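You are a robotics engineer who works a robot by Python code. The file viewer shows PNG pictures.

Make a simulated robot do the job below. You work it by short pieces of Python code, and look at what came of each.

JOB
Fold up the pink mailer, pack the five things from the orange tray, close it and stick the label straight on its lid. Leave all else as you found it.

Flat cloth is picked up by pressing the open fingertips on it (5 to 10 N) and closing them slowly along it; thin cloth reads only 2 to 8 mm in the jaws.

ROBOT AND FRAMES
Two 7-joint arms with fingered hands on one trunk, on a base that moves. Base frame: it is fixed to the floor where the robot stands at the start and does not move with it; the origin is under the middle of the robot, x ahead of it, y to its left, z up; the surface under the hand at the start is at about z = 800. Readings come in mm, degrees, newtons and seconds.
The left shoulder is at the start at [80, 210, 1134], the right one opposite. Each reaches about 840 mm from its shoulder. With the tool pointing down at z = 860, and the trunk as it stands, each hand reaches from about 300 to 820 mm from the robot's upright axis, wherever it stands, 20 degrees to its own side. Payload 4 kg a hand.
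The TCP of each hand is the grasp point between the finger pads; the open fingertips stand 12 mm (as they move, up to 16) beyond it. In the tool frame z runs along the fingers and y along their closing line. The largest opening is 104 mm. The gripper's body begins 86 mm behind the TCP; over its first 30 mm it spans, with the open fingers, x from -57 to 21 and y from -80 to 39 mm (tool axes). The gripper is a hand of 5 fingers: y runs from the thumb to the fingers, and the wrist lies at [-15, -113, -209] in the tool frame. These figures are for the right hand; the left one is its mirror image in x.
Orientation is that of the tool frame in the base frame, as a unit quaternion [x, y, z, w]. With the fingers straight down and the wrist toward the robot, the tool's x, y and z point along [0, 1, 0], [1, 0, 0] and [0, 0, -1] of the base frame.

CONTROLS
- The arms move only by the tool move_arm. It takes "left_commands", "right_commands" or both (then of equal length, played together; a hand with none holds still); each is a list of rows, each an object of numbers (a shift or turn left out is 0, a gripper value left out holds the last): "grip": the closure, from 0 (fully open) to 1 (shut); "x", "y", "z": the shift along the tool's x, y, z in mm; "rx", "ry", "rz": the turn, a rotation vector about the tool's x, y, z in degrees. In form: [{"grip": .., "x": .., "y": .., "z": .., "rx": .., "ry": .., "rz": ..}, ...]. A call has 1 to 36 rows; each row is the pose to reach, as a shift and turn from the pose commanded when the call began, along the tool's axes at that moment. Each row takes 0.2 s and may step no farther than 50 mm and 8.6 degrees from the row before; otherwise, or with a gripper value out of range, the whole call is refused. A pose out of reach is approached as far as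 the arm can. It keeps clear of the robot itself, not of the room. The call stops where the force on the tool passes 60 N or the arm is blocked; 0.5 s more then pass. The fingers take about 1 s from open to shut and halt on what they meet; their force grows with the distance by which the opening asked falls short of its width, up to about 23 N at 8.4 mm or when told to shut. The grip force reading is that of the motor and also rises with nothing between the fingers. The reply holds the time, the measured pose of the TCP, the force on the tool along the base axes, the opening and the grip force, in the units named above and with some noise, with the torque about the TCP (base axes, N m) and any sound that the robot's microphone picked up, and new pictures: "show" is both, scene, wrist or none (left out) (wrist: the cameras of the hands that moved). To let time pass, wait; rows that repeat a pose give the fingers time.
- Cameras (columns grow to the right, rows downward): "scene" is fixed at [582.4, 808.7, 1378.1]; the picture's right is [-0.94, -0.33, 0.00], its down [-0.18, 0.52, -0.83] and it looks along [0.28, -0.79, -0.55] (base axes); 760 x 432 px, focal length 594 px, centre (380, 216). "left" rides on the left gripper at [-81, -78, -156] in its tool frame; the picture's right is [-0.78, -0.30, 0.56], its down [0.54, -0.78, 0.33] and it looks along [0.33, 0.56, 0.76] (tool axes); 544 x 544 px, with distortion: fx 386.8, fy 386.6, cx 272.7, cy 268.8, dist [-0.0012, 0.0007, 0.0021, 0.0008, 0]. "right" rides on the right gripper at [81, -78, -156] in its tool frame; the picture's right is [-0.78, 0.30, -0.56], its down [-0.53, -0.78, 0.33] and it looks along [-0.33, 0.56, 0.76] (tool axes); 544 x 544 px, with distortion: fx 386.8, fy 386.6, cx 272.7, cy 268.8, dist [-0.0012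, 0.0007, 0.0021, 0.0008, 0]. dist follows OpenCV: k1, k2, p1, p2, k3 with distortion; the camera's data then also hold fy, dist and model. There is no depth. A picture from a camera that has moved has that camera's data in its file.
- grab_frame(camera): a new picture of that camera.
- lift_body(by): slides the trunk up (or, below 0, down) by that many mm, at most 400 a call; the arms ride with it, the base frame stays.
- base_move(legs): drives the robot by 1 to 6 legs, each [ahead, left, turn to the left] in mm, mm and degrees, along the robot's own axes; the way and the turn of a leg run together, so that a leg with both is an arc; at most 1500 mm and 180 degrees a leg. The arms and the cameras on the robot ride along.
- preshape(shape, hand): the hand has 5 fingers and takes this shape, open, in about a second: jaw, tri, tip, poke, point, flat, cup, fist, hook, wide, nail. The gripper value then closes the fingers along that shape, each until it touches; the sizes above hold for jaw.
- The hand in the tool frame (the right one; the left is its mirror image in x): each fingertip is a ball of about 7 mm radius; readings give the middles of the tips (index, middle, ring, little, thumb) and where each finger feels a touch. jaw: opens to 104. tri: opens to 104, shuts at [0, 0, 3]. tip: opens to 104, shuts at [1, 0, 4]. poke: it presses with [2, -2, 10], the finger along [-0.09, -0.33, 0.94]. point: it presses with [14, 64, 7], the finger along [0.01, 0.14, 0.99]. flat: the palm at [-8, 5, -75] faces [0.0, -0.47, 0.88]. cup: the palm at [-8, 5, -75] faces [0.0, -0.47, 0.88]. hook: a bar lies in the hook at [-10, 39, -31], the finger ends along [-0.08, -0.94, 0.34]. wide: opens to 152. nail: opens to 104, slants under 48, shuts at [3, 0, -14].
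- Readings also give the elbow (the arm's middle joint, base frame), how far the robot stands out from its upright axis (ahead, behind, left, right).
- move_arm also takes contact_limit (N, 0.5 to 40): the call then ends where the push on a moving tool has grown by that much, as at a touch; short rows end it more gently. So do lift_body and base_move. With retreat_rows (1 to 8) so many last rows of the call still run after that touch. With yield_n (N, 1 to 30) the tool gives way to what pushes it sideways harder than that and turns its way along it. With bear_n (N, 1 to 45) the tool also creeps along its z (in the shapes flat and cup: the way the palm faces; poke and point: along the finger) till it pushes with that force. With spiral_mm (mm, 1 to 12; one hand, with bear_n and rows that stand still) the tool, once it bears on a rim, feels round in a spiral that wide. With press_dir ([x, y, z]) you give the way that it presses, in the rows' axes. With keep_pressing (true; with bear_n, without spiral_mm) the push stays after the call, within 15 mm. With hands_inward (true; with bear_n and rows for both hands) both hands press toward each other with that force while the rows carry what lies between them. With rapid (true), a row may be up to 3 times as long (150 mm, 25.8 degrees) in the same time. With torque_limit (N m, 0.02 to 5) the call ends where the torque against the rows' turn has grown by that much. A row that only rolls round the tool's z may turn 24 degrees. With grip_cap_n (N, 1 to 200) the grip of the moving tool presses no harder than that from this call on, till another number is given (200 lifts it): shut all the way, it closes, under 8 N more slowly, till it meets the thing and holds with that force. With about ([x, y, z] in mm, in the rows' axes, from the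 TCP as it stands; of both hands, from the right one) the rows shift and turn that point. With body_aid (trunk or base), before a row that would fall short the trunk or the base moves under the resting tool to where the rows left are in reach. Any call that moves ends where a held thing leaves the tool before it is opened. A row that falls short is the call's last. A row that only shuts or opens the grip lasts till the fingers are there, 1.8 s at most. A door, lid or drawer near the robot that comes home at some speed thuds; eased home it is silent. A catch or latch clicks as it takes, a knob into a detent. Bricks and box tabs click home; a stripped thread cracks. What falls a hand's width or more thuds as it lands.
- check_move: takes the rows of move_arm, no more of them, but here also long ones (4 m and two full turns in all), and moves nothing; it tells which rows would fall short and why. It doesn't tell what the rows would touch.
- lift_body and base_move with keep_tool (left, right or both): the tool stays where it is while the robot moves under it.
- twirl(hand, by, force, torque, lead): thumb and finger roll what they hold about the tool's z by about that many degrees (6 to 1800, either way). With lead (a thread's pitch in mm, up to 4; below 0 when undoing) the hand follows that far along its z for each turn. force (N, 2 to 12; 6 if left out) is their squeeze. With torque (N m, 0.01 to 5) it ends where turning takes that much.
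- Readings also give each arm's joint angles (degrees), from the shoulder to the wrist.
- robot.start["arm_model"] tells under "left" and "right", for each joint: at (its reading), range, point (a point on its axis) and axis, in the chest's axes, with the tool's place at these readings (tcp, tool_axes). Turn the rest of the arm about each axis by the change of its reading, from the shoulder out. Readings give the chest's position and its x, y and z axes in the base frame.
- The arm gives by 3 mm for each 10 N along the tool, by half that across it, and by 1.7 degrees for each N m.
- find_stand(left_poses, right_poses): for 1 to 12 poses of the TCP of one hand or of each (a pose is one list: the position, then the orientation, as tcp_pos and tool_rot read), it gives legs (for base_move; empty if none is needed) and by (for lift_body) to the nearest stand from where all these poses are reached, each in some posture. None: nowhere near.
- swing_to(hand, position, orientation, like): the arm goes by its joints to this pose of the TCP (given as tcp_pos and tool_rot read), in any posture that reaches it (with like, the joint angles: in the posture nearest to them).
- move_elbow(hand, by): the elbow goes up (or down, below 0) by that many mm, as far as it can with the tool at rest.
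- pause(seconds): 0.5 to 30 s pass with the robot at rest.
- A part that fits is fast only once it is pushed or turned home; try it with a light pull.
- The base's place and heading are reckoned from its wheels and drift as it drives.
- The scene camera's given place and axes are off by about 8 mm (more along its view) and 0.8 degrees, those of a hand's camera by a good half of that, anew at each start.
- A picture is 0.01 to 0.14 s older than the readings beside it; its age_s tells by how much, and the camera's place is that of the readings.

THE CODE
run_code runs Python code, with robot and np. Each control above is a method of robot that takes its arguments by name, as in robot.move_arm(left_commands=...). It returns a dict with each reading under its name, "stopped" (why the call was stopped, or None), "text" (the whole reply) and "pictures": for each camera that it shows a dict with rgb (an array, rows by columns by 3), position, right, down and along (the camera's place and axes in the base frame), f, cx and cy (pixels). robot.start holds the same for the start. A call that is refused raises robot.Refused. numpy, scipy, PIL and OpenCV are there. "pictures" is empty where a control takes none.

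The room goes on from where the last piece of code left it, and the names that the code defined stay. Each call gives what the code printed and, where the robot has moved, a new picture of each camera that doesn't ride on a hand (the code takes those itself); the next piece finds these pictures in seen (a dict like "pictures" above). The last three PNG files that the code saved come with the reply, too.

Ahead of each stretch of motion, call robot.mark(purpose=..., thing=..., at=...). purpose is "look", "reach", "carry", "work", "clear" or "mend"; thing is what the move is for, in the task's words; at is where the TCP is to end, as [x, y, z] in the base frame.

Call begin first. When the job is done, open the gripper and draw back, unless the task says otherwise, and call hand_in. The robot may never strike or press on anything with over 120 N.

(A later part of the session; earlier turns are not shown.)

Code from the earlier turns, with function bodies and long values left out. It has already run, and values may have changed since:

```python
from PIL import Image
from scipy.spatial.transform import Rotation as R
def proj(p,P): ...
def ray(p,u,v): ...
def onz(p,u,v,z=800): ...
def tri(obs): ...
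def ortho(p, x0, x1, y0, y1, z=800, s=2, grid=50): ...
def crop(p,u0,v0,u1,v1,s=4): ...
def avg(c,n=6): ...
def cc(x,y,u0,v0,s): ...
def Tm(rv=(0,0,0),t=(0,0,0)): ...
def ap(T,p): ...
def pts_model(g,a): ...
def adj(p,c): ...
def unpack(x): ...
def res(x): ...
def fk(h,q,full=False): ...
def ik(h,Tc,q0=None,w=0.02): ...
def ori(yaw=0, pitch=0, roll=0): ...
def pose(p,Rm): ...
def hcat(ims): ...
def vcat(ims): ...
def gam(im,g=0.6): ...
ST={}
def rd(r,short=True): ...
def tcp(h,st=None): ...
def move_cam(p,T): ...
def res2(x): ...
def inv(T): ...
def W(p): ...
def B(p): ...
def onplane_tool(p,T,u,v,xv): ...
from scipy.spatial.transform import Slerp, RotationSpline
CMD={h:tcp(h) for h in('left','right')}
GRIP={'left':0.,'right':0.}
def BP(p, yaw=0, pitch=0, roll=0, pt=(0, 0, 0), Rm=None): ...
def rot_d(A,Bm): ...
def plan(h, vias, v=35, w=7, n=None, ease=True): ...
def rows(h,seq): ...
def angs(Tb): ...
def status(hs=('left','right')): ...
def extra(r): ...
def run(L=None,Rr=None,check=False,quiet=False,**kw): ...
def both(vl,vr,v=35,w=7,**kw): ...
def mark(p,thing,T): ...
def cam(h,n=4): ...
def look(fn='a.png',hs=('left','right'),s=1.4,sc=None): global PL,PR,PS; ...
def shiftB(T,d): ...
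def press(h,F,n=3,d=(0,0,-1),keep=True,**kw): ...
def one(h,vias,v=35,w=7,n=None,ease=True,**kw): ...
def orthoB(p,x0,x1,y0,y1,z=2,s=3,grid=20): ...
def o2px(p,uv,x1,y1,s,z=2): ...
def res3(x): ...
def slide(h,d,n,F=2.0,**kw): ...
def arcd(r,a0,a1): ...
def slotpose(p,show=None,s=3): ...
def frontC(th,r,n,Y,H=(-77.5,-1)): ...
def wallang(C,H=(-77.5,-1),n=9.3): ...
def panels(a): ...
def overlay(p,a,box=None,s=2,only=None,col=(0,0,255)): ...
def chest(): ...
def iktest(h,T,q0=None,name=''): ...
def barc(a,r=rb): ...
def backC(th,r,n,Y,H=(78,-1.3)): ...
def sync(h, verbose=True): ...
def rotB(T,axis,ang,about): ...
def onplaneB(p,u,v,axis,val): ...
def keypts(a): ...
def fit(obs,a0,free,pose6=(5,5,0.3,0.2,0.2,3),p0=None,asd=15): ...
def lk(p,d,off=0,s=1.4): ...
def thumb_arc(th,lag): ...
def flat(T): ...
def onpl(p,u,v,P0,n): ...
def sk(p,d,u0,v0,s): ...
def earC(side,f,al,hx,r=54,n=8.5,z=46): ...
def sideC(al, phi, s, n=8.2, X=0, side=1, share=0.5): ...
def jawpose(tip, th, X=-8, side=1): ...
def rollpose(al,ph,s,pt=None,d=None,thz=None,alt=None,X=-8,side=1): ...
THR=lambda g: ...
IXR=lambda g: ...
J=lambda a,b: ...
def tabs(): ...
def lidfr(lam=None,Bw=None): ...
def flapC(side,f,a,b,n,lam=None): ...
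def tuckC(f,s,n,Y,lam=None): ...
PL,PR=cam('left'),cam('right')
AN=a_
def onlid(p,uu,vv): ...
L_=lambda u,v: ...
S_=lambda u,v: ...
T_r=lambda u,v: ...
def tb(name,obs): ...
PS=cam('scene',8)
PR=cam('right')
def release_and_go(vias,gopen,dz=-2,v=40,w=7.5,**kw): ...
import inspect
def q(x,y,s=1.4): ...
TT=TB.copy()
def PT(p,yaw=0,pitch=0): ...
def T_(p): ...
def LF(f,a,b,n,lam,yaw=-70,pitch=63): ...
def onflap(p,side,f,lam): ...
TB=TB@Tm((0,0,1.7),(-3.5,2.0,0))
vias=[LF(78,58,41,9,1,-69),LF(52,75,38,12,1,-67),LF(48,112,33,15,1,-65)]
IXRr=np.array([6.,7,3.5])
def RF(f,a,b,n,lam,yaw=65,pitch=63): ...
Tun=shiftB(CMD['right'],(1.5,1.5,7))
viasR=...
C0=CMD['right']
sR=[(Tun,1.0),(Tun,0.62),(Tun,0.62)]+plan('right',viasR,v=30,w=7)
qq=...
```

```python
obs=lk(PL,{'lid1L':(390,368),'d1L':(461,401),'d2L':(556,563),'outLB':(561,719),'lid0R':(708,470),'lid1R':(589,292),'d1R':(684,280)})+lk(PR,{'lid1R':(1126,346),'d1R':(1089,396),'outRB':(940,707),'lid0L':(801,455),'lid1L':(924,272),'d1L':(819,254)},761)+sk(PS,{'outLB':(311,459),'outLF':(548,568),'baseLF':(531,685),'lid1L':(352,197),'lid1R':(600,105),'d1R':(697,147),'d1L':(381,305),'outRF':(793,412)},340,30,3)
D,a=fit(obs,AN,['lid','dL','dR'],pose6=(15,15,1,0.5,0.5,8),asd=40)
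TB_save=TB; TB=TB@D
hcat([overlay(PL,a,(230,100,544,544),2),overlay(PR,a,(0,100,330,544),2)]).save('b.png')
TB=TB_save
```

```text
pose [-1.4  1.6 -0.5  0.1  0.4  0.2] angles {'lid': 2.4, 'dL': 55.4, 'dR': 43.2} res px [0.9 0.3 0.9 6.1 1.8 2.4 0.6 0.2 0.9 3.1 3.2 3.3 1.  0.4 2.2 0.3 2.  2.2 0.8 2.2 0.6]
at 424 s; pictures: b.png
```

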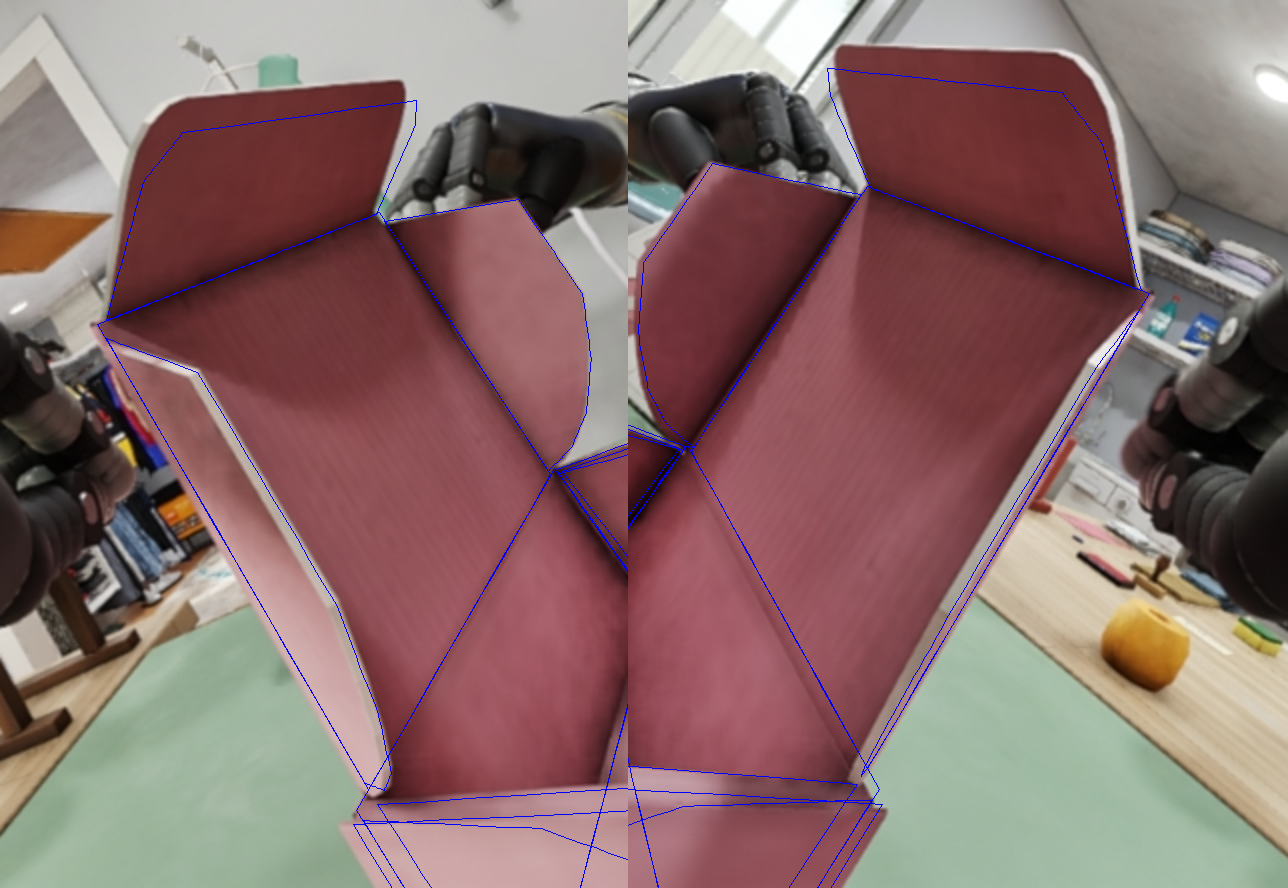

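```python
TB=TB@Tm((0,0,0.2),(-0.7,1.6,0)); AN.update(lid=2.8,dL=55.4,dR=43.2)
IXL=np.array([-4.5,4.8,4.1]); IXRr=np.array([8.,4,4.6])
fl=[55,66,78,89,100]; fr=[43,57,71,85,100]
vl=[LF(f,113,31,8.6,3,-65) for f in fl]; vr=[RF(f,113,31,8.6,3,65) for f in fr]
def dense(h,vs,k):
    out=[];T0=CMD[h]
    for T,kk in zip(vs,k):
        Q=Slerp([0,1],R.from_matrix([T0[:3,:3],T[:3,:3]]))
        for i in range(1,kk+1): out.append((pose(T0[:3,3]+(T[:3,3]-T0[:3,3])*i/kk,Q(i/kk).as_matrix()),GRIP[h]))
        T0=T
    return out
mark('work','both flaps of the mailer lid',vr[-1])
k=[2,1,1,1,2]
r=run(dense('left',vl,k),dense('right',vr,k),contact_limit=15)
if r['stopped']: sync('left'); sync('right')
look('a.png',sc=(340,30,630,270,3))
```

```text
> left joints allow a turn about the tool's z of: [110.0, -210.0]
  > right joints allow a turn about the tool's z of: [200.0, -130.0]
left tcp [ 42.4 119.9 181.9] ypr [-65.3  63.   -0.2] F [1.2 1.4 0.5] gap 0.0 gf 23.0 idx [ 41.  112.8 184.3] thumb [ 44.4 120.6 182.8] q [44, 37, -42, 76, 121, -71, -78] err 2.8
right tcp [  45.5 -122.2  183.7] ypr [64.9 62.8  0.3] F [ 0.9 -0.3  0.4] gap 0.0 gf 23.0 idx [  40.6 -118.5  182.2] thumb [  48.5 -122.6  192.2] q [63, 29, -55, 93, 116, -60, -74] err 1.9
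at 429 s; pictures: scene, a.png, s.png
```

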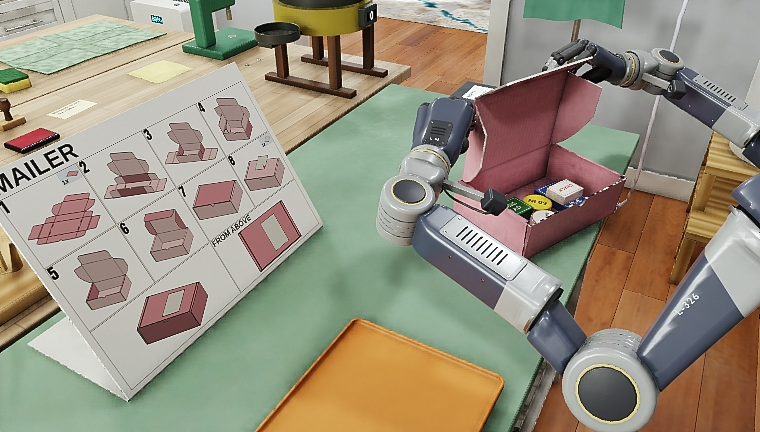

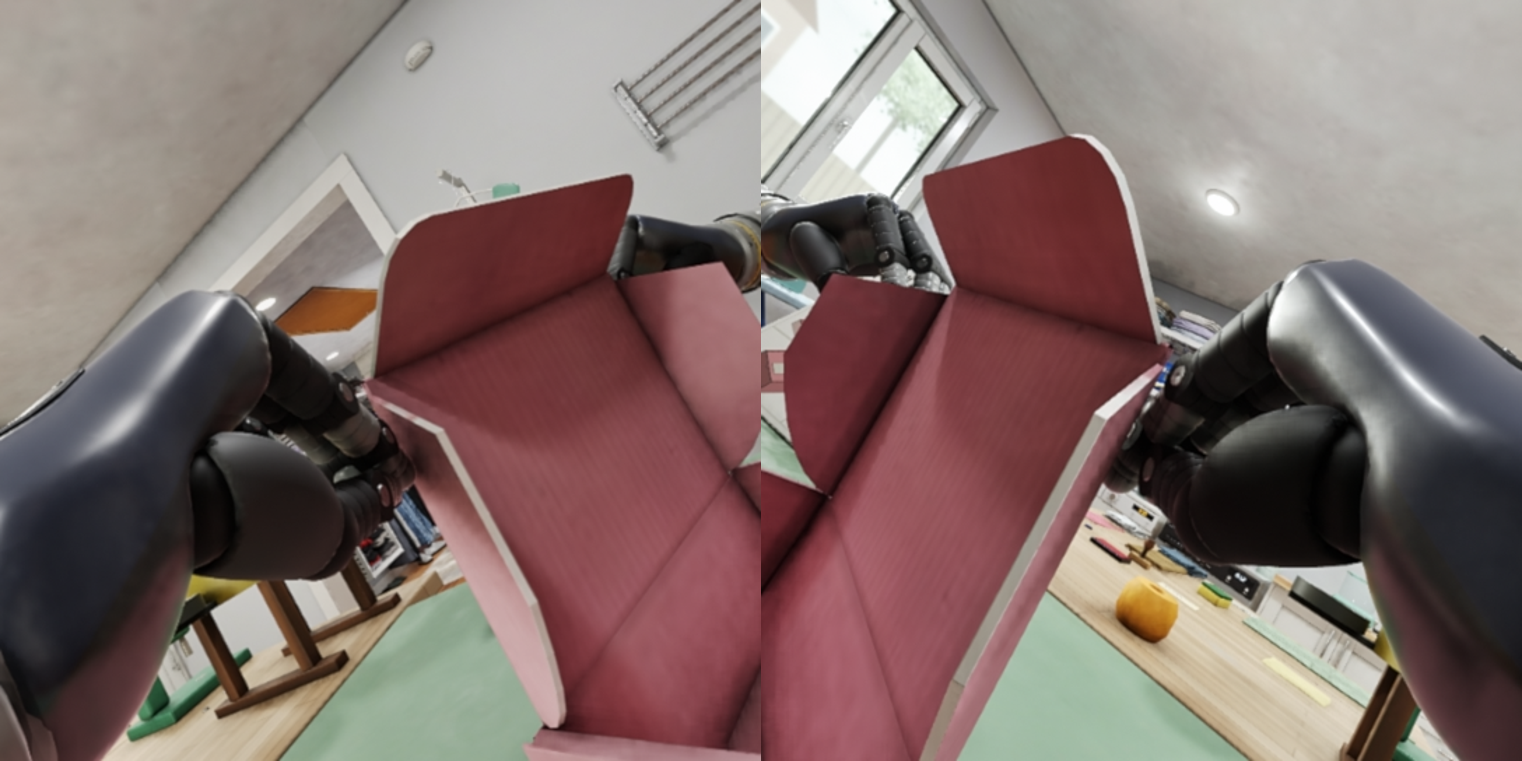

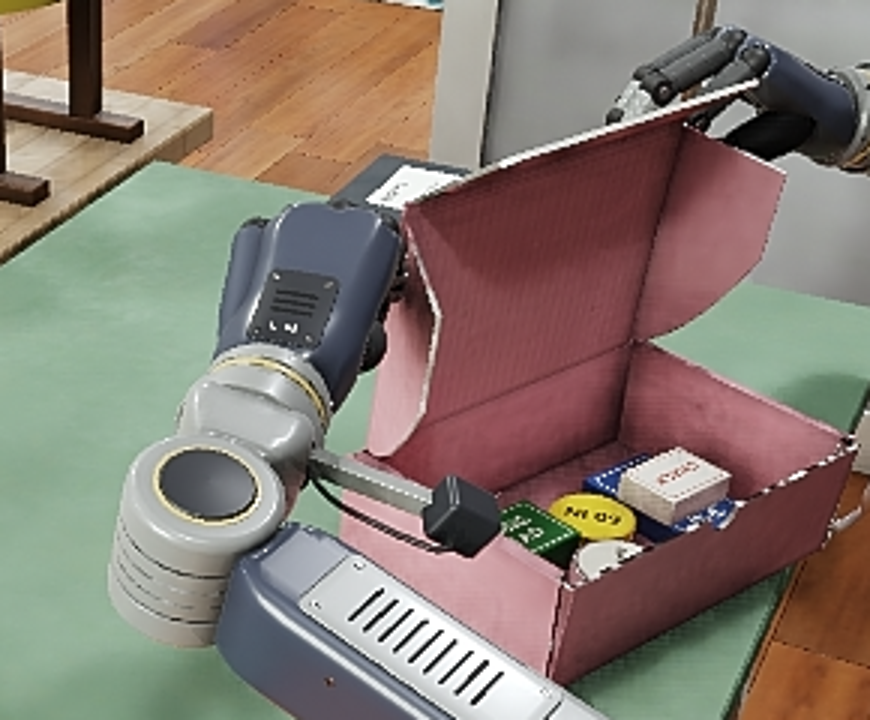

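```python
obs=lk(PL,{'lid1L':(367,384),'d1L':(441,431),'d2L':(536,603),'lid0R':(730,474),'lid1R':(612,277),'d1R':(722,263)})+lk(PR,{'lid1R':(1168,347),'d1R':(1099,417),'d2R':(961,684),'lid0L':(830,496),'lid1L':(952,289),'d1L':(832,274)},761)+sk(PS,{'outLB':(342,462),'outLF':(566,586),'lid1L':(404,208),'lid1R':(686,123),'d1R':(785,172),'d1L':(440,310),'outRF':(857,438),'baseRF':(822,548),'lid0R':(632,342)},340,30,3)
D,a=fit(obs,AN,['lid','dL','dR'],pose6=(40,40,1,1,1,15),asd=40)
TB_save=TB; TB=TB@D
hcat([overlay(PL,a,(230,100,544,544),2),overlay(PR,a,(0,100,330,544),2)]).save('b.png')
overlay(PS,a,(400,30,660,290),3).save('a.png')
status()
for h,sd,k_ in(('left',1,'dL'),('right',-1,'dR')):
    tips=B(ap(tcp(h),ST[h+'_fingertips'])); print(h,[onflap(t,sd,a[k_],a['lid']).round(1) for t in tips])
edge=[B(ap(TT,[p])[0]) for p in [(-101,-98,0),(-51,-249,0)]]; print('table edge',edge)
TB=TB_save
print(ST['right_fingertips'],ST['left_fingertips'])
```

```text
pose [-30.8  -5.8  -0.7   0.2   1.   -7.1] angles {'lid': 6.1, 'dL': 65.5, 'dR': 43.8} res px [1.2 1.  1.6 0.9 2.8 0.9 0.4 1.5 1.3 1.6 3.7 1.7 2.7 0.4 0.7 1.5 1.6 4.1 0.9 2.7 1.5]
left tcp [ 54.  134.2 183.2] ypr [-58.3  63.7   0.6] F [1.  1.5 0.5] gap 0.0 gf 23.0 idx [ 53.4 127.1 185.6] thumb [ 55.8 135.2 184.1] q [44, 37, -42, 76, 121, -71, -78] err 2.8
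right tcp [  86.8 -105.6  186.2] ypr [71.9 63.  -0.7] F [ 1.  -0.2  0.4] gap 0.0 gf 23.0 idx [  81.5 -102.6  184.6] thumb [  89.6 -105.6  194.8] q [63, 29, -55, 93, 116, -60, -74] err 1.9
left [array([111.8,  18.8,  10.2]), array([108.6,  11.1,  23. ]), array([110.5,   4.1,  39.6]), array([118.5,   3.4,  58.1]), array([110.1,  20.2,  18.5])]
right [array([108. , -15.7,   5.6]), array([109.1, -26.8,  20.8]), array([111. , -31.7,  36.8]), array([116.6, -29.5,  54.3]), array([117.3, -19.8,  14.3])]
table edge [array([ -62.1, -105.1,   -0.1]), array([   6.8, -248.4,    1.5])]
[[6.0, -0.8, 1.8], [-12.3, 3.2, 3.5], [-28.7, 4.9, -0.3], [-43.0, 6.3, -12.0], [-2.8, 8.0, -3.1]] [[-4.2, 4.8, 4.1], [11.0, 2.7, 4.5], [28.5, 3.9, 0.0], [43.6, 7.1, -12.9], [2.1, 0.9, -0.3]]
at 429 s; pictures: b.png, a.png
```

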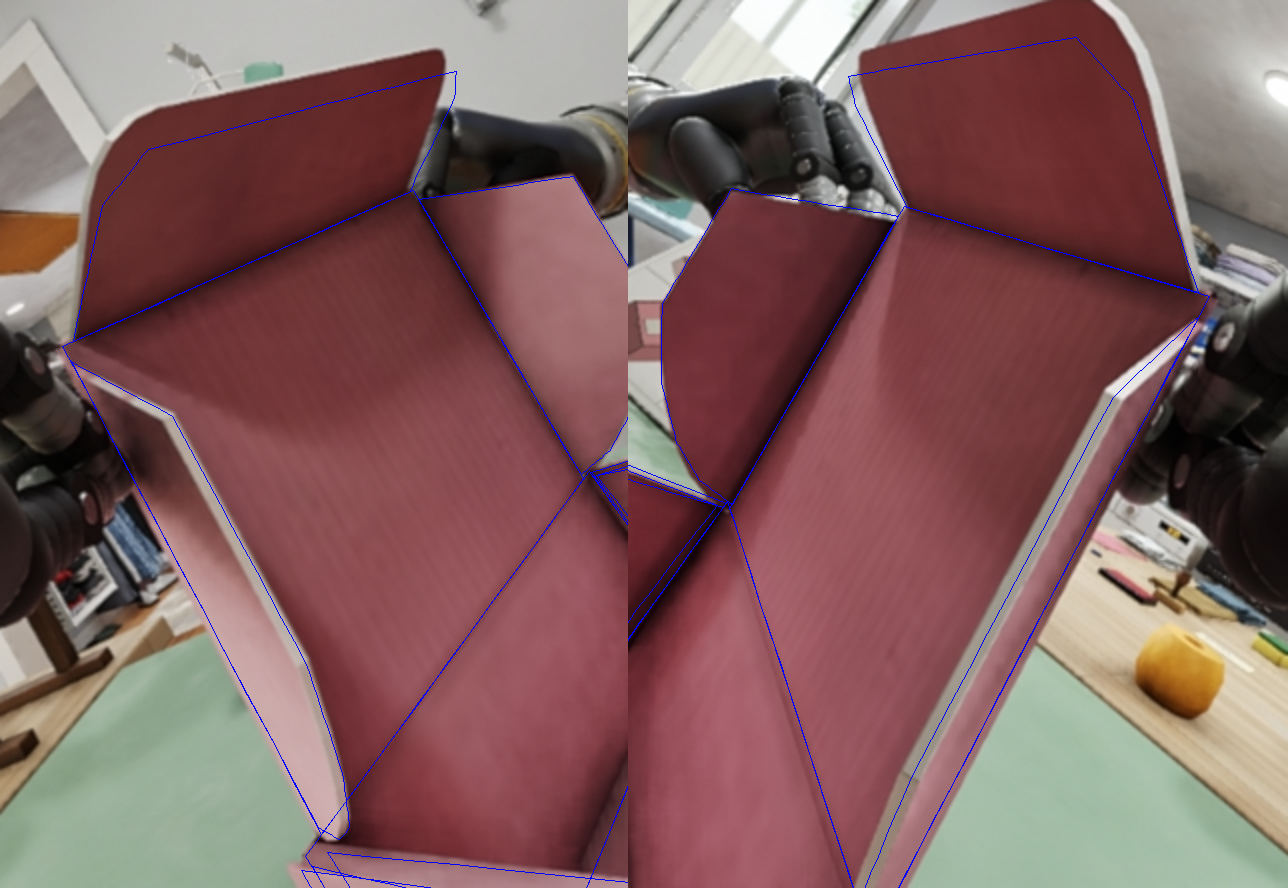

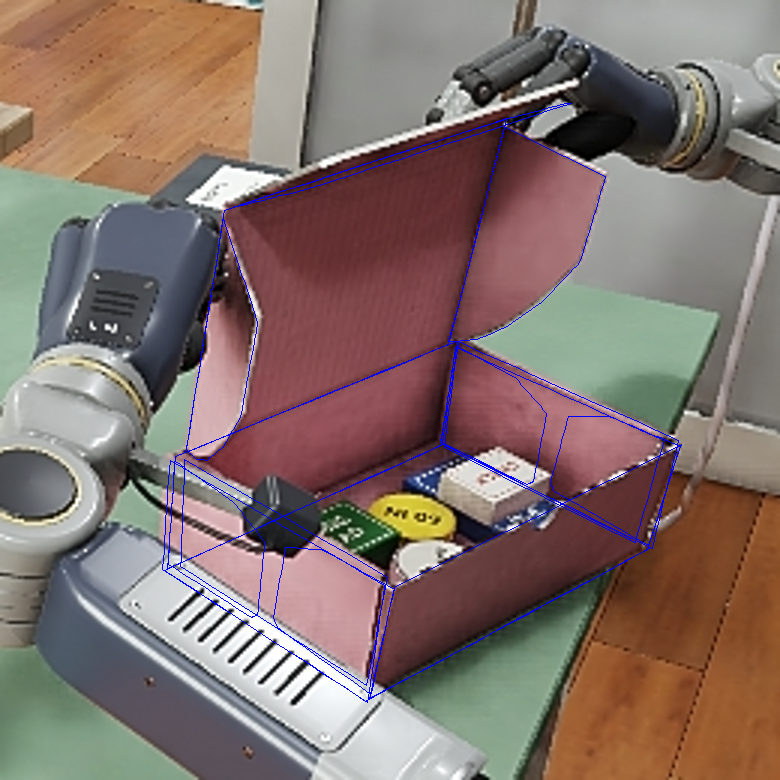

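```python
TB=TB@Tm((0,0,-7.1),(-30.0,-5.8,0)); AN.update(lid=6.9,dL=65.5,dR=43.8)
r=rd(robot.pause(seconds=1.0))
for h in('left','right'):
    print(h,TB[:3,:3].T@np.array(r[h+'_mean force']),TB[:3,:3].T@np.array(r[h+'_ft_torque']),r.get(h+'_touch'))
status()
print([B(ap(chest(),[[0,s*210,0]]))[0] for s in (1,-1)])
print(robot.start['arm_model']['right'])
```

```text
left [ 0.6  0.6 -0.2] [0. 0. 0.] None
right [ 0.1  0.1 -0.2] [ 0. -0. -0.] None
left tcp [ 56.4 134.  182. ] ypr [-57.9  63.1  -0.1] F [-0.2  1.1 -1. ] gap 0.0 gf 23.1 idx [ 55.9 126.8 184.4] thumb [ 58.2 135.  182.9] q [44, 37, -42, 76, 121, -71, -78] err 2.7
right tcp [  89.3 -106.1  183.7] ypr [72.  62.8  0.3] F [0.1 0.1 0.3] gap 0.0 gf 22.7 idx [  84.  -103.1  182.2] thumb [  92.3 -106.2  192.2] q [63, 29, -55, 93, 116, -60, -74] err 1.9
[array([-494.7,  108.5,  331.4]), array([-396.5, -299.8,  331.4])]
{'at': [18.78, 40.8, 8.18, 109.06, 11.46, -115.36, -18.48], 'range': [[-107.0, 107.0], [-66.0, 124.0], [-147.0, 147.0], [2.0, 147.0], [-164.0, 164.0], [-115.0, 115.0], [-172.0, 172.0]], 'point': [[76.7, -209.5, 70.4], [76.9, -209.5, 0.4], [132.8, -228.4, -67.6], [249.9, -265.2, -239.1], [274.4, -286.2, -146.6], [360.7, -344.6, 28.8], [403.0, -344.6, -26.9]], 'axis': [[0.0027, -0.0004, -1.0], [-0.3219, -0.9468, -0.0005], [0.6207, -0.2107, -0.7552], [-0.4203, -0.9025, -0.0937], [0.4229, -0.2862, 0.8598], [-0.2525, -0.9485, -0.1915], [0.6053, -0.0004, -0.796]], 'slides': [False, False, False, False, False, False, False], 'tcp': [475.0, -329.7, -179.9], 'tool_axes': [[0.0001, 1.0, -0.0004], [1.0, -0.0001, 0.0043], [0.0043, -0.0004, -1.0]]}
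at 432 s; pictures: scene
```

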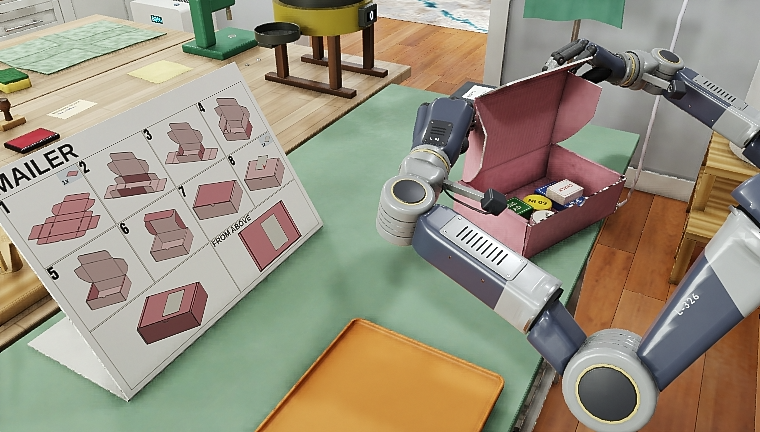

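```python
src=inspect.getsource(panels).replace("[(0,-106),(45,-106),(58,-93),(58,93),(45,106),(0,106)]","[(0,-105),(52,-105),(62,-100),(66,-90),(66,90),(62,100),(52,105),(0,105)]")
exec(src)
look('a.png')
ims=[]
for t in (49,55):
    a=dict(AN); a['tuck']=t
    ims.append(hcat([overlay(PL,a,(240,90,480,300),2,only=('tuck','lid')),overlay(PR,a,(90,70,330,280),2,only=('tuck','lid'))]))
W_=Image.new('RGB',(ims[0].width,ims[0].height*2)); W_.paste(ims[0],(0,0)); W_.paste(ims[1],(0,ims[0].height)); W_.save('a.png')
```

```text
at 435 s; pictures: a.png
```

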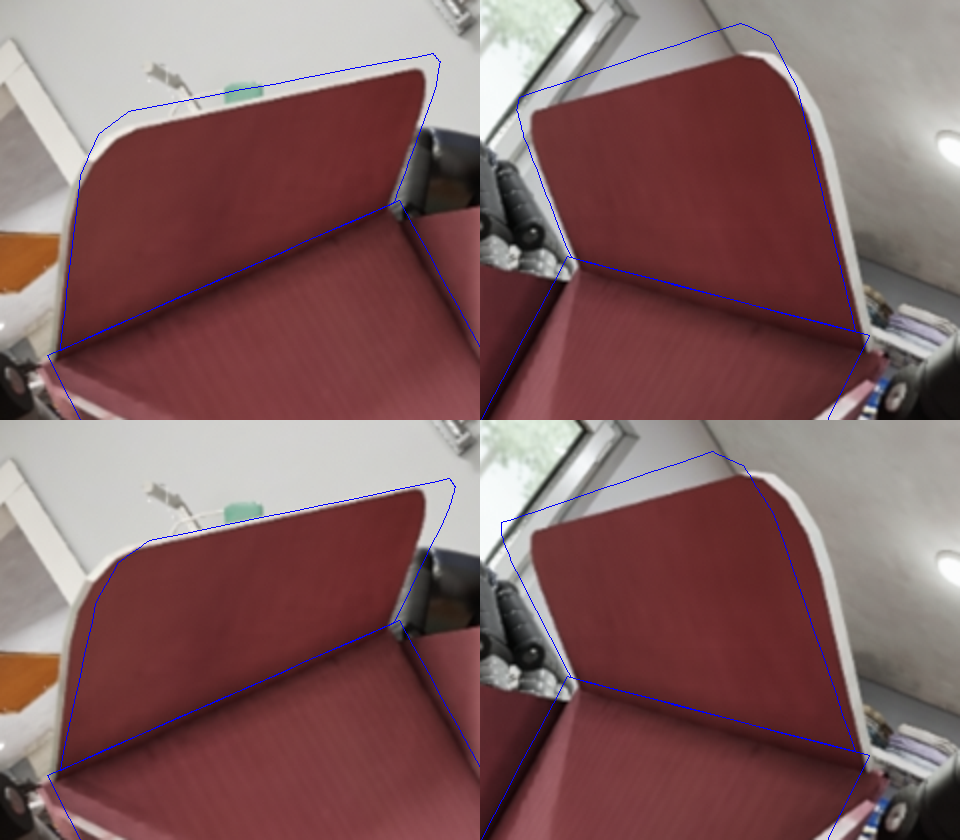

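```python
obs=lk(PL,{'lid1L':(367,384),'d1L':(441,431),'d2L':(536,603),'lid0R':(730,474),'lid1R':(612,277),'d1R':(722,263)})+lk(PR,{'lid1R':(1168,347),'d1R':(1099,417),'d2R':(961,684),'lid0L':(830,496),'lid1L':(952,289),'d1L':(832,274)},761)+sk(PS,{'outLB':(342,462),'outLF':(566,586),'lid1L':(404,208),'lid1R':(686,123),'d1R':(785,172),'d1L':(440,310),'outRF':(857,438),'baseRF':(822,548),'lid0R':(632,342)},340,30,3)
D,a=fit(obs,AN,['lid','dL','dR'],pose6=(40,40,0.05,0.02,0.02,15),asd=40)
TB=TB@D; AN.update(a); AN['tuck']=51
hcat([overlay(PL,AN,(230,90,544,544),2),overlay(PR,AN,(0,70,330,544),2)]).save('b.png')
GS=0.26; HS=60-53*GS
def THP(h): return np.array([0,-HS,2.5])
def SP(h,f,a,b,n,lam,pitch,yaw=None):
    sd=1 if h=='left' else -1
    yaw=(-70 if h=='left' else 74) if yaw is None else yaw
    return BP(flapC(sd,f,a,b,n,lam),yaw,pitch,0,THP(h))
def fing(h,T):
    s=-1 if h=='left' else 1
    P=np.array([[6*s,HS-0.5,3.5],[-11*s,HS-0.5,4.3],[-27.5*s,HS,0.5],[-43*s,HS-1,-16]])
    return B(ap(T,P))
def gap_top(p,lam,ft):
    H,u,m=lidfr(lam); C=H+149*u; f=np.radians(ft); t=u*np.cos(f)+m*np.sin(f)
    def dseg(A,d,L,nrm):
        v=p-A; v[1]=0; s_=np.clip(v@d,0,L); w=v-s_*d; return np.linalg.norm(w)*np.sign(w@nrm),s_
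    d1,s1=dseg(H,u,149,-m); d2,s2=dseg(C,t,66,-m*np.cos(f)+u*np.sin(f))
    return (('lid',round(s1),round(d1-8.5,1)) if abs(d1)<abs(d2) else ('tuck',round(s2),round(d2-8.5,1)))+(round(p[1]),)
for h in('left','right'):
    for f,b,lam,p in[(50,56,5,72),(100,47,5,72),(100,47,5,65),(100,47,15,65),(100,47,25,60),(100,47,35,57),(100,47,45,55),(100,47,55,50)]:
        T=SP(h,f,100,b,8.5,lam,p); print(h,f,lam,p,[gap_top(x,lam,51) for x in fing(h,T)][:3])
```

```text
pose [ 2.7 -0.9 -0.   0.   0.   0.1] angles {'lid': 6.5, 'dL': 65.2, 'dR': 44.4} res px [4.2 2.2 1.4 3.6 5.4 1.7 5.1 4.5 5.7 5.4 5.6 1.6 3.  1.3 1.1 2.7 1.4 4.3 0.5 1.2 1.9]
left 50 5 72 [('tuck', 44, np.float64(4.4), 123), ('tuck', 30, np.float64(13.3), 128), ('tuck', 19, np.float64(22.7), 137)]
left 100 5 72 [('tuck', 52, np.float64(-2.1), 81), ('tuck', 38, np.float64(6.8), 86), ('tuck', 27, np.float64(16.2), 95)]
left 100 5 65 [('tuck', 46, np.float64(-3.6), 71), ('tuck', 33, np.float64(5.2), 76), ('tuck', 22, np.float64(15.0), 85)]
left 100 15 65 [('tuck', 33, np.float64(2.2), 71), ('tuck', 18, np.float64(8.6), 76), ('tuck', 6, np.float64(16.4), 85)]
left 100 25 60 [('tuck', 16, np.float64(2.6), 64), ('tuck', 0, np.float64(6.2), 69), ('tuck', 0, np.float64(16.1), 78)]
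left 100 35 57 [('tuck', 0, np.float64(0.6), 60), ('lid', 147, np.float64(10.2), 65), ('lid', 140, np.float64(23.5), 74)]
left 100 45 55 [('lid', 144, np.float64(5.4), 58), ('lid', 132, np.float64(16.6), 63), ('lid', 124, np.float64(28.7), 71)]
left 100 55 50 [('lid', 128, np.float64(9.3), 52), ('lid', 115, np.float64(18.2), 57), ('lid', 104, np.float64(29.0), 65)]
right 50 5 72 [('tuck', 45, np.float64(3.2), -123), ('tuck', 31, np.float64(12.3), -127), ('tuck', 20, np.float64(22.1), -134)]
right 100 5 72 [('tuck', 53, np.float64(-3.3), -80), ('tuck', 40, np.float64(5.8), -84), ('tuck', 28, np.float64(15.6), -92)]
right 100 5 65 [('tuck', 49, np.float64(-5.2), -70), ('tuck', 35, np.float64(3.9), -74), ('tuck', 23, np.float64(14.0), -82)]
right 100 15 65 [('tuck', 36, np.float64(1.1), -70), ('tuck', 20, np.float64(7.6), -74), ('tuck', 7, np.float64(15.6), -82)]
right 100 25 60 [('tuck', 19, np.float64(1.8), -64), ('tuck', 3, np.float64(5.5), -68), ('tuck', 0, np.float64(14.4), -75)]
right 100 35 57 [('tuck', 4, np.float64(0.3), -60), ('lid', 148, np.float64(7.5), -64), ('lid', 142, np.float64(21.3), -71)]
right 100 45 55 [('lid', 147, np.float64(2.8), -57), ('lid', 135, np.float64(14.2), -61), ('lid', 126, np.float64(26.7), -68)]
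right 100 55 50 [('lid', 131, np.float64(7.0), -51), ('lid', 118, np.float64(16.0), -55), ('lid', 107, np.float64(27.1), -62)]
at 435 s; pictures: b.png
```

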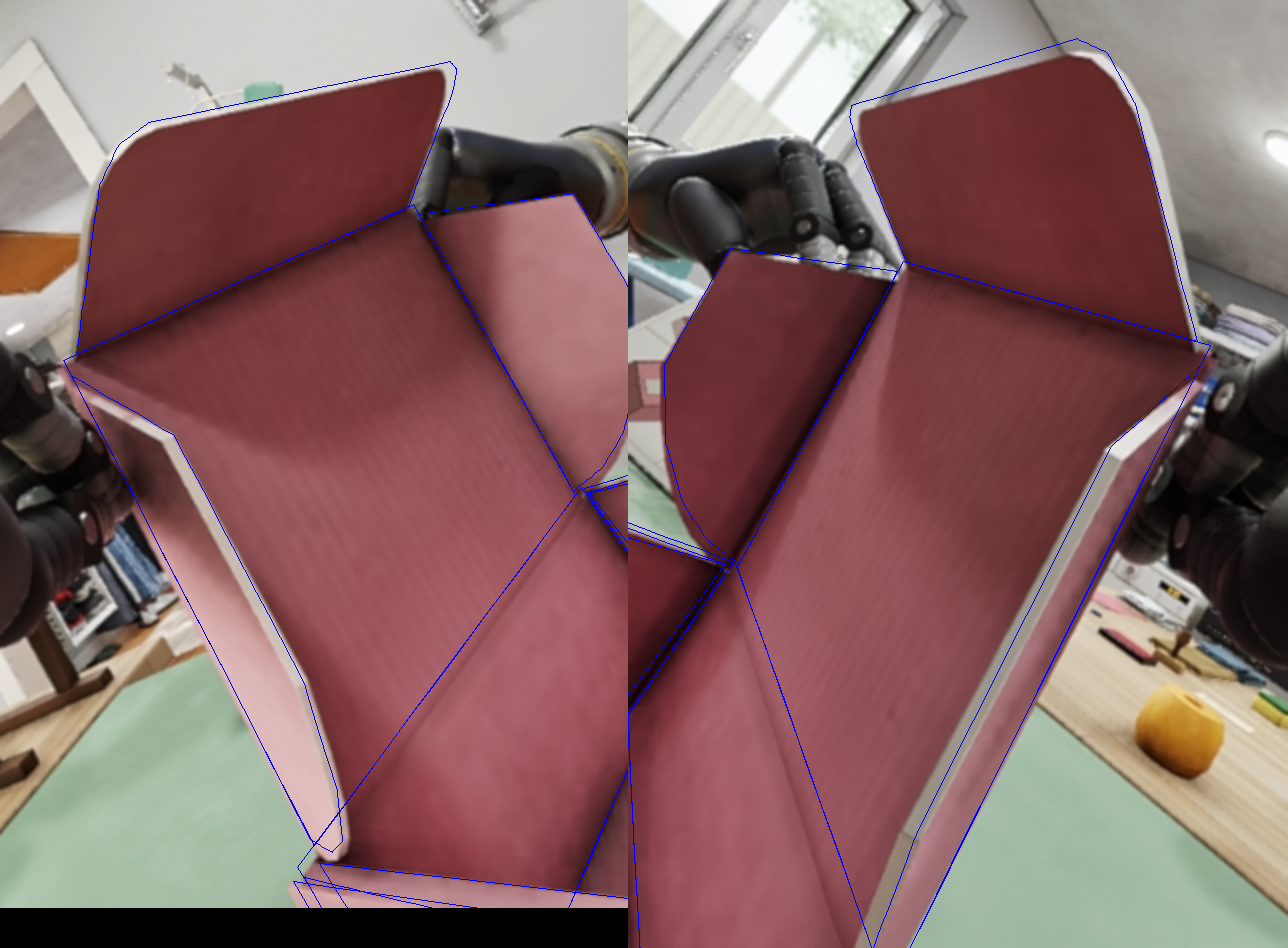

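```python
TLp=SP('left',54,106,56,20,5,72); TRp=SP('right',43,106,57,20,5,72)
vl=[(shiftB(CMD['left'],(8,32,8)),0.9),(shiftB(TLp,(12,16,-4)),0.35),(TLp,GS)]
vr=[(shiftB(CMD['right'],(0,-65,8)),0.85),(shiftB(TRp,(18,-22,-4)),0.35),(TRp,GS)]
n=9
sl,sr=plan('left',vl,n=n),plan('right',vr,n=n)
r=run(sl,sr,check=True)
iktest('left',TLp); iktest('right',TRp)
iktest('left',SP('left',100,100,47,8.5,55,47)); iktest('right',SP('right',100,100,47,8.5,55,47))
```

```text
CHECK 9 every row is in reach
left fingertips at the last pose, as now bent (base frame): [[718.0, 6.0, 1028.0], [733.0, 2.0, 1026.0], [750.0, 1.0, 1029.0], [767.0, 8.0, 1034.0], [725.0, 9.0, 1026.0]]
right fingertips at the last pose, as now bent (base frame): [[557.0, -238.0, 1024.0], [571.0, -250.0, 1027.0], [578.0, -265.0, 1029.0], [579.0, -283.0, 1035.0], [560.0, -246.0, 1034.0]]
 [ 38.  45. -37.  63. 134. -85. -81.] err 0.0 elbow [-306.  291.  107.] wrist [-26. 373. 180.]
 [ 70.  25. -51.  96. 124. -70. -74.] err 0.0 elbow [-275. -384.   54.] wrist [  -2. -383.  181.]
 [ 50.  35. -52.  88. 108. -80. -70.] err 0.0 elbow [-364.  279.   78.] wrist [-86. 304. 190.]
 [ 72.   6. -55. 114.  83. -80. -60.] err 0.0 elbow [-328. -306.   32.] wrist [ -72. -307.  190.]
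at 437 s; pictures: scene
```

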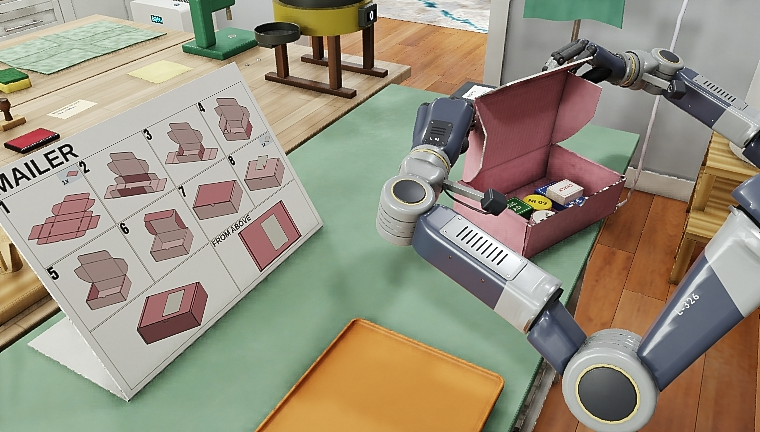

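```python
mark('mend','both flaps of the mailer lid',TRp)
r=run(sl,sr,grip_cap_n=200)
print(ST['left_fingertips'],ST['right_fingertips'])
look('a.png',sc=(340,10,660,290,3))
```

```text
> left joints allow a turn about the tool's z of: [80.0, -250.0]
  > right joints allow a turn about the tool's z of: [200.0, -130.0]
left tcp [ 39.5 147.9 223.5] ypr [-69.9  72.2   0.1] F [ 0.6  0.4 -0.1] gap 77.0 gf 0.0 idx [ 39.9 129.1 265.6] thumb [ 36.2 158.8 179. ] q [38, 44, -37, 64, 134, -85, -80] err 0.3
right tcp [  49.4 -153.3  225. ] ypr [73.6 71.9  0. ] F [-0.4 -1.2  0.6] gap 73.3 gf 0.0 idx [  48.9 -135.   266.2] thumb [  46.2 -164.6  181.2] q [72, 25, -52, 97, 124, -70, -74] err 1.8
[[-6.0, 45.5, 4.1], [9.9, 45.6, 4.0], [26.7, 45.0, 0.3], [42.7, 47.4, -13.5], [0.6, -45.8, 2.8]] [[5.7, 44.6, 3.7], [-11.0, 45.1, 3.9], [-28.9, 44.7, 0.6], [-42.8, 44.1, -13.1], [-0.1, -45.2, 2.5]]
at 440 s; pictures: scene, a.png, s.png
```

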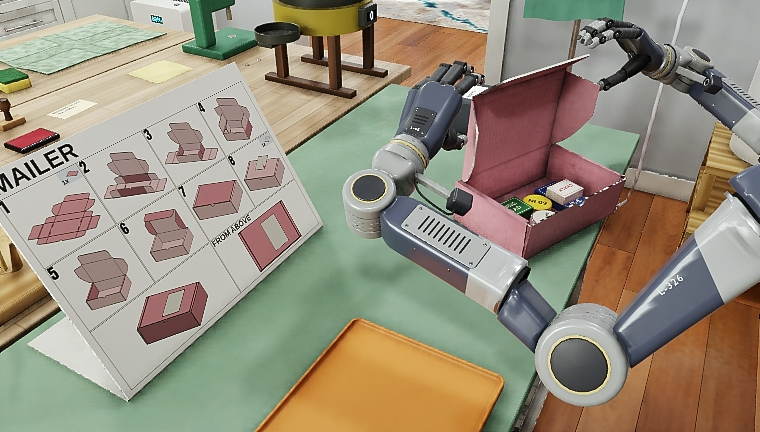

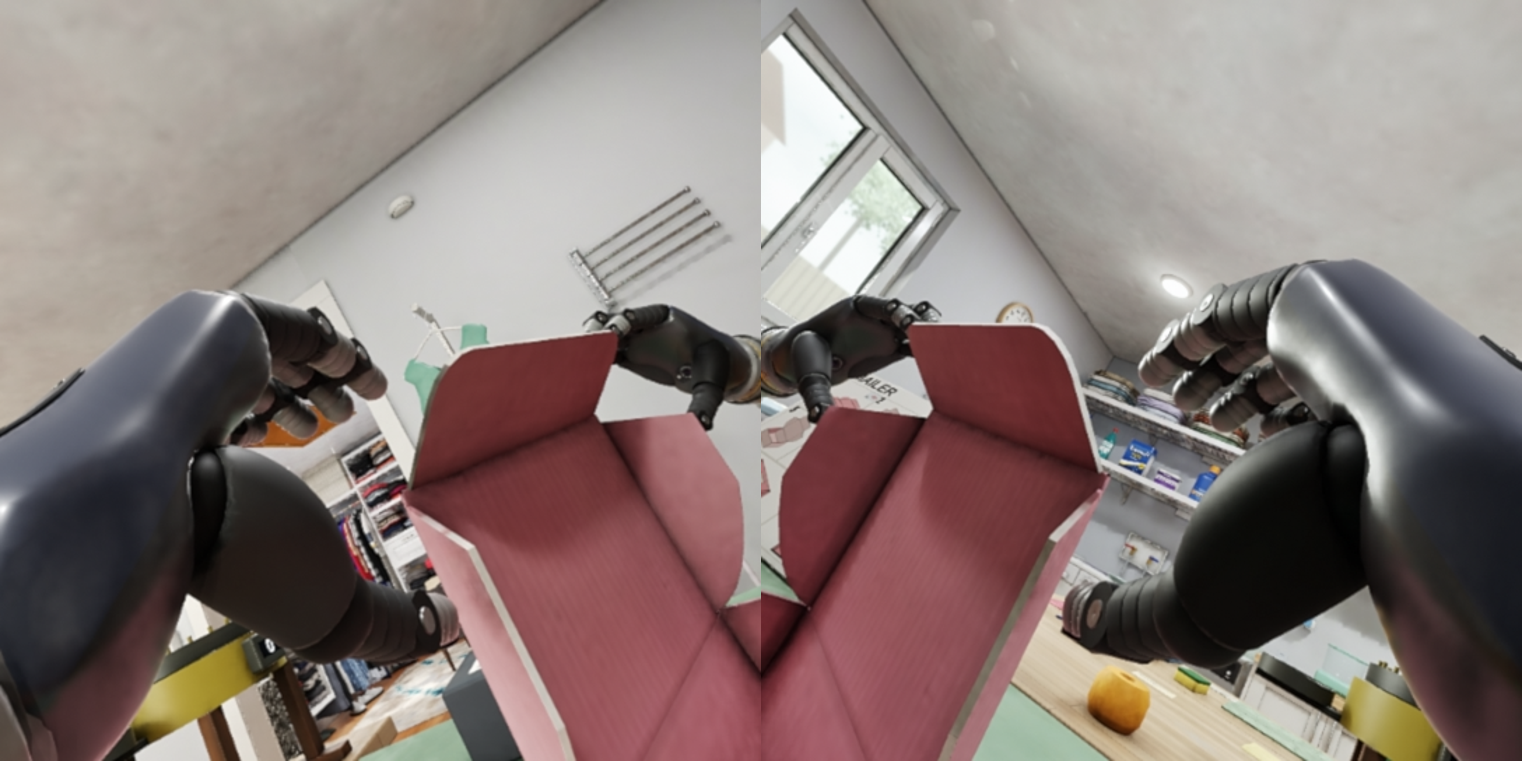

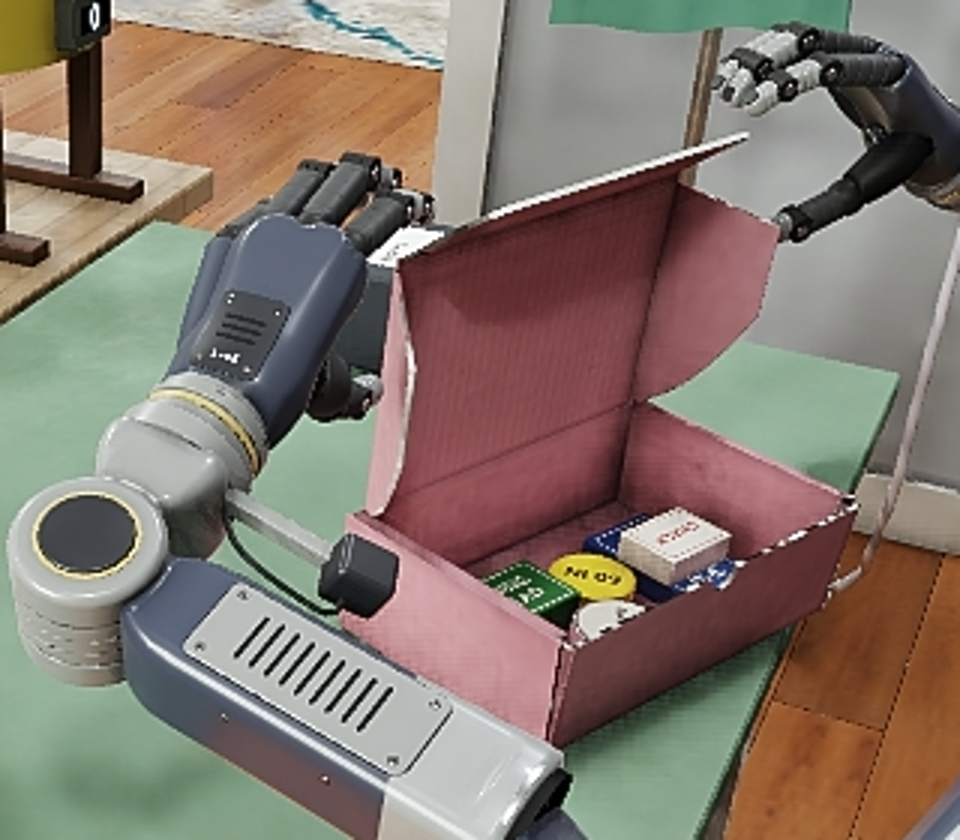

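```python
obs=lk(PL,{'lid1L':(404,493),'d1L':(471,548),'lid0R':(722,611),'lid1R':(598,418),'d1R':(692,413)})+lk(PR,{'lid1R':(1107,478),'d1R':(1053,536),'lid0L':(809,607),'lid1L':(928,414),'d1L':(828,407)},761)+sk(PS,{'outLB':(346,516),'outLF':(566,646),'lid1L':(397,262),'lid1R':(680,180),'d1R':(779,230),'d1L':(412,366),'outRF':(857,498),'baseRF':(822,608),'lid0R':(633,402),'baseLB':(341,624)},340,10,3)
D,a=fit(obs,AN,['lid','dL','dR'],pose6=(10,10,0.5,0.3,0.3,5),asd=40)
TB_save=TB; TB=TB@D
hcat([overlay(PL,a,(230,200,544,544),2),overlay(PR,a,(0,200,330,544),2)]).save('b.png')
for h,sd,k_ in(('left',1,'dL'),('right',-1,'dR')):
    tips=B(ap(tcp(h),ST[h+'_fingertips'])); print(h,onflap(tips[4],sd,a[k_],a['lid']).round(1))
TB=TB_save
```

```text
pose [-2.6  0.6 -1.  -0.1  0.4  0.1] angles {'lid': 2.9, 'dL': 54.7, 'dR': 44.2} res px [0.5 1.  2.3 3.5 1.7 1.5 2.  1.3 3.7 2.4 2.  1.  1.5 2.6 0.6 3.4 1.  2.2 1.7 1.6]
left [106.7  56.2  18.8]
right [107.8  57.6  20.5]
at 440 s; pictures: b.png
```

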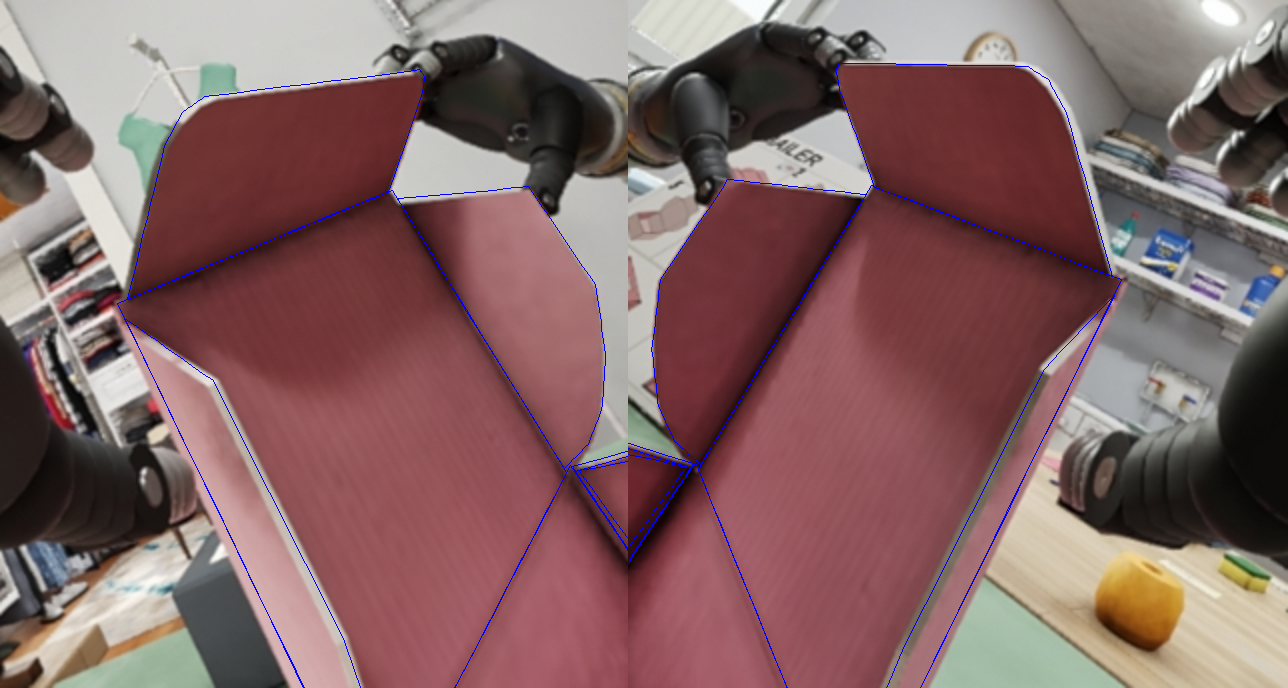

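```python
TB=TB@Tm((0,0,0.1),(-1.8,0.7,0)); AN.update(lid=2.9,dL=54.7,dR=44.2); HS=45.5
vl=[SP('left',55,106,57,8.5,2.9,72),SP('left',60,106,55,8.5,2.9,72),SP('left',70,106,52,8.5,2.9,72)]
vr=[SP('right',44,106,58,8.5,2.9,72),SP('right',54,106,55,8.5,2.9,72),SP('right',66,106,52,8.5,2.9,72)]
mark('work','both flaps of the mailer lid',vr[-1])
k=[2,2,2]
r=run(dense('left',vl,k),dense('right',vr,k))
look('a.png',sc=(340,10,660,290,3))
a=dict(AN); a.update(dL=70,dR=66)
hcat([overlay(PL,a,(230,200,544,544),2),overlay(PR,a,(0,200,330,544),2)]).save('a.png')
```

```text
> left_touch: [-, -, -, -, [-4.2, -44.6, 8.0]]
  > right_touch: [-, -, -, -, [4.1, -45.1, 8.8]]
  > left joints allow a turn about the tool's z of: [100.0, -260.0]
  > right joints allow a turn about the tool's z of: [190.0, -140.0]
left tcp [ 29.7 125.8 223. ] ypr [-70.   72.1   0.1] F [ 0.   1.2 -0.1] gap 76.4 gf 0.0 idx [ 30.1 106.9 265. ] thumb [ 26.3 136.5 178.6] q [39, 41, -39, 70, 133, -81, -79] err 1.6
right tcp [  32.6 -126.9  223.1] ypr [74.1 71.8  0.1] F [-0.3 -1.1 -0.1] gap 78.4 gf 0.1 idx [  32.3 -107.4  266. ] thumb [  29.5 -138.7  177.6] q [72, 20, -54, 102, 120, -68, -72] err 1.1
at 441 s; pictures: scene, s.png, a.png
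```

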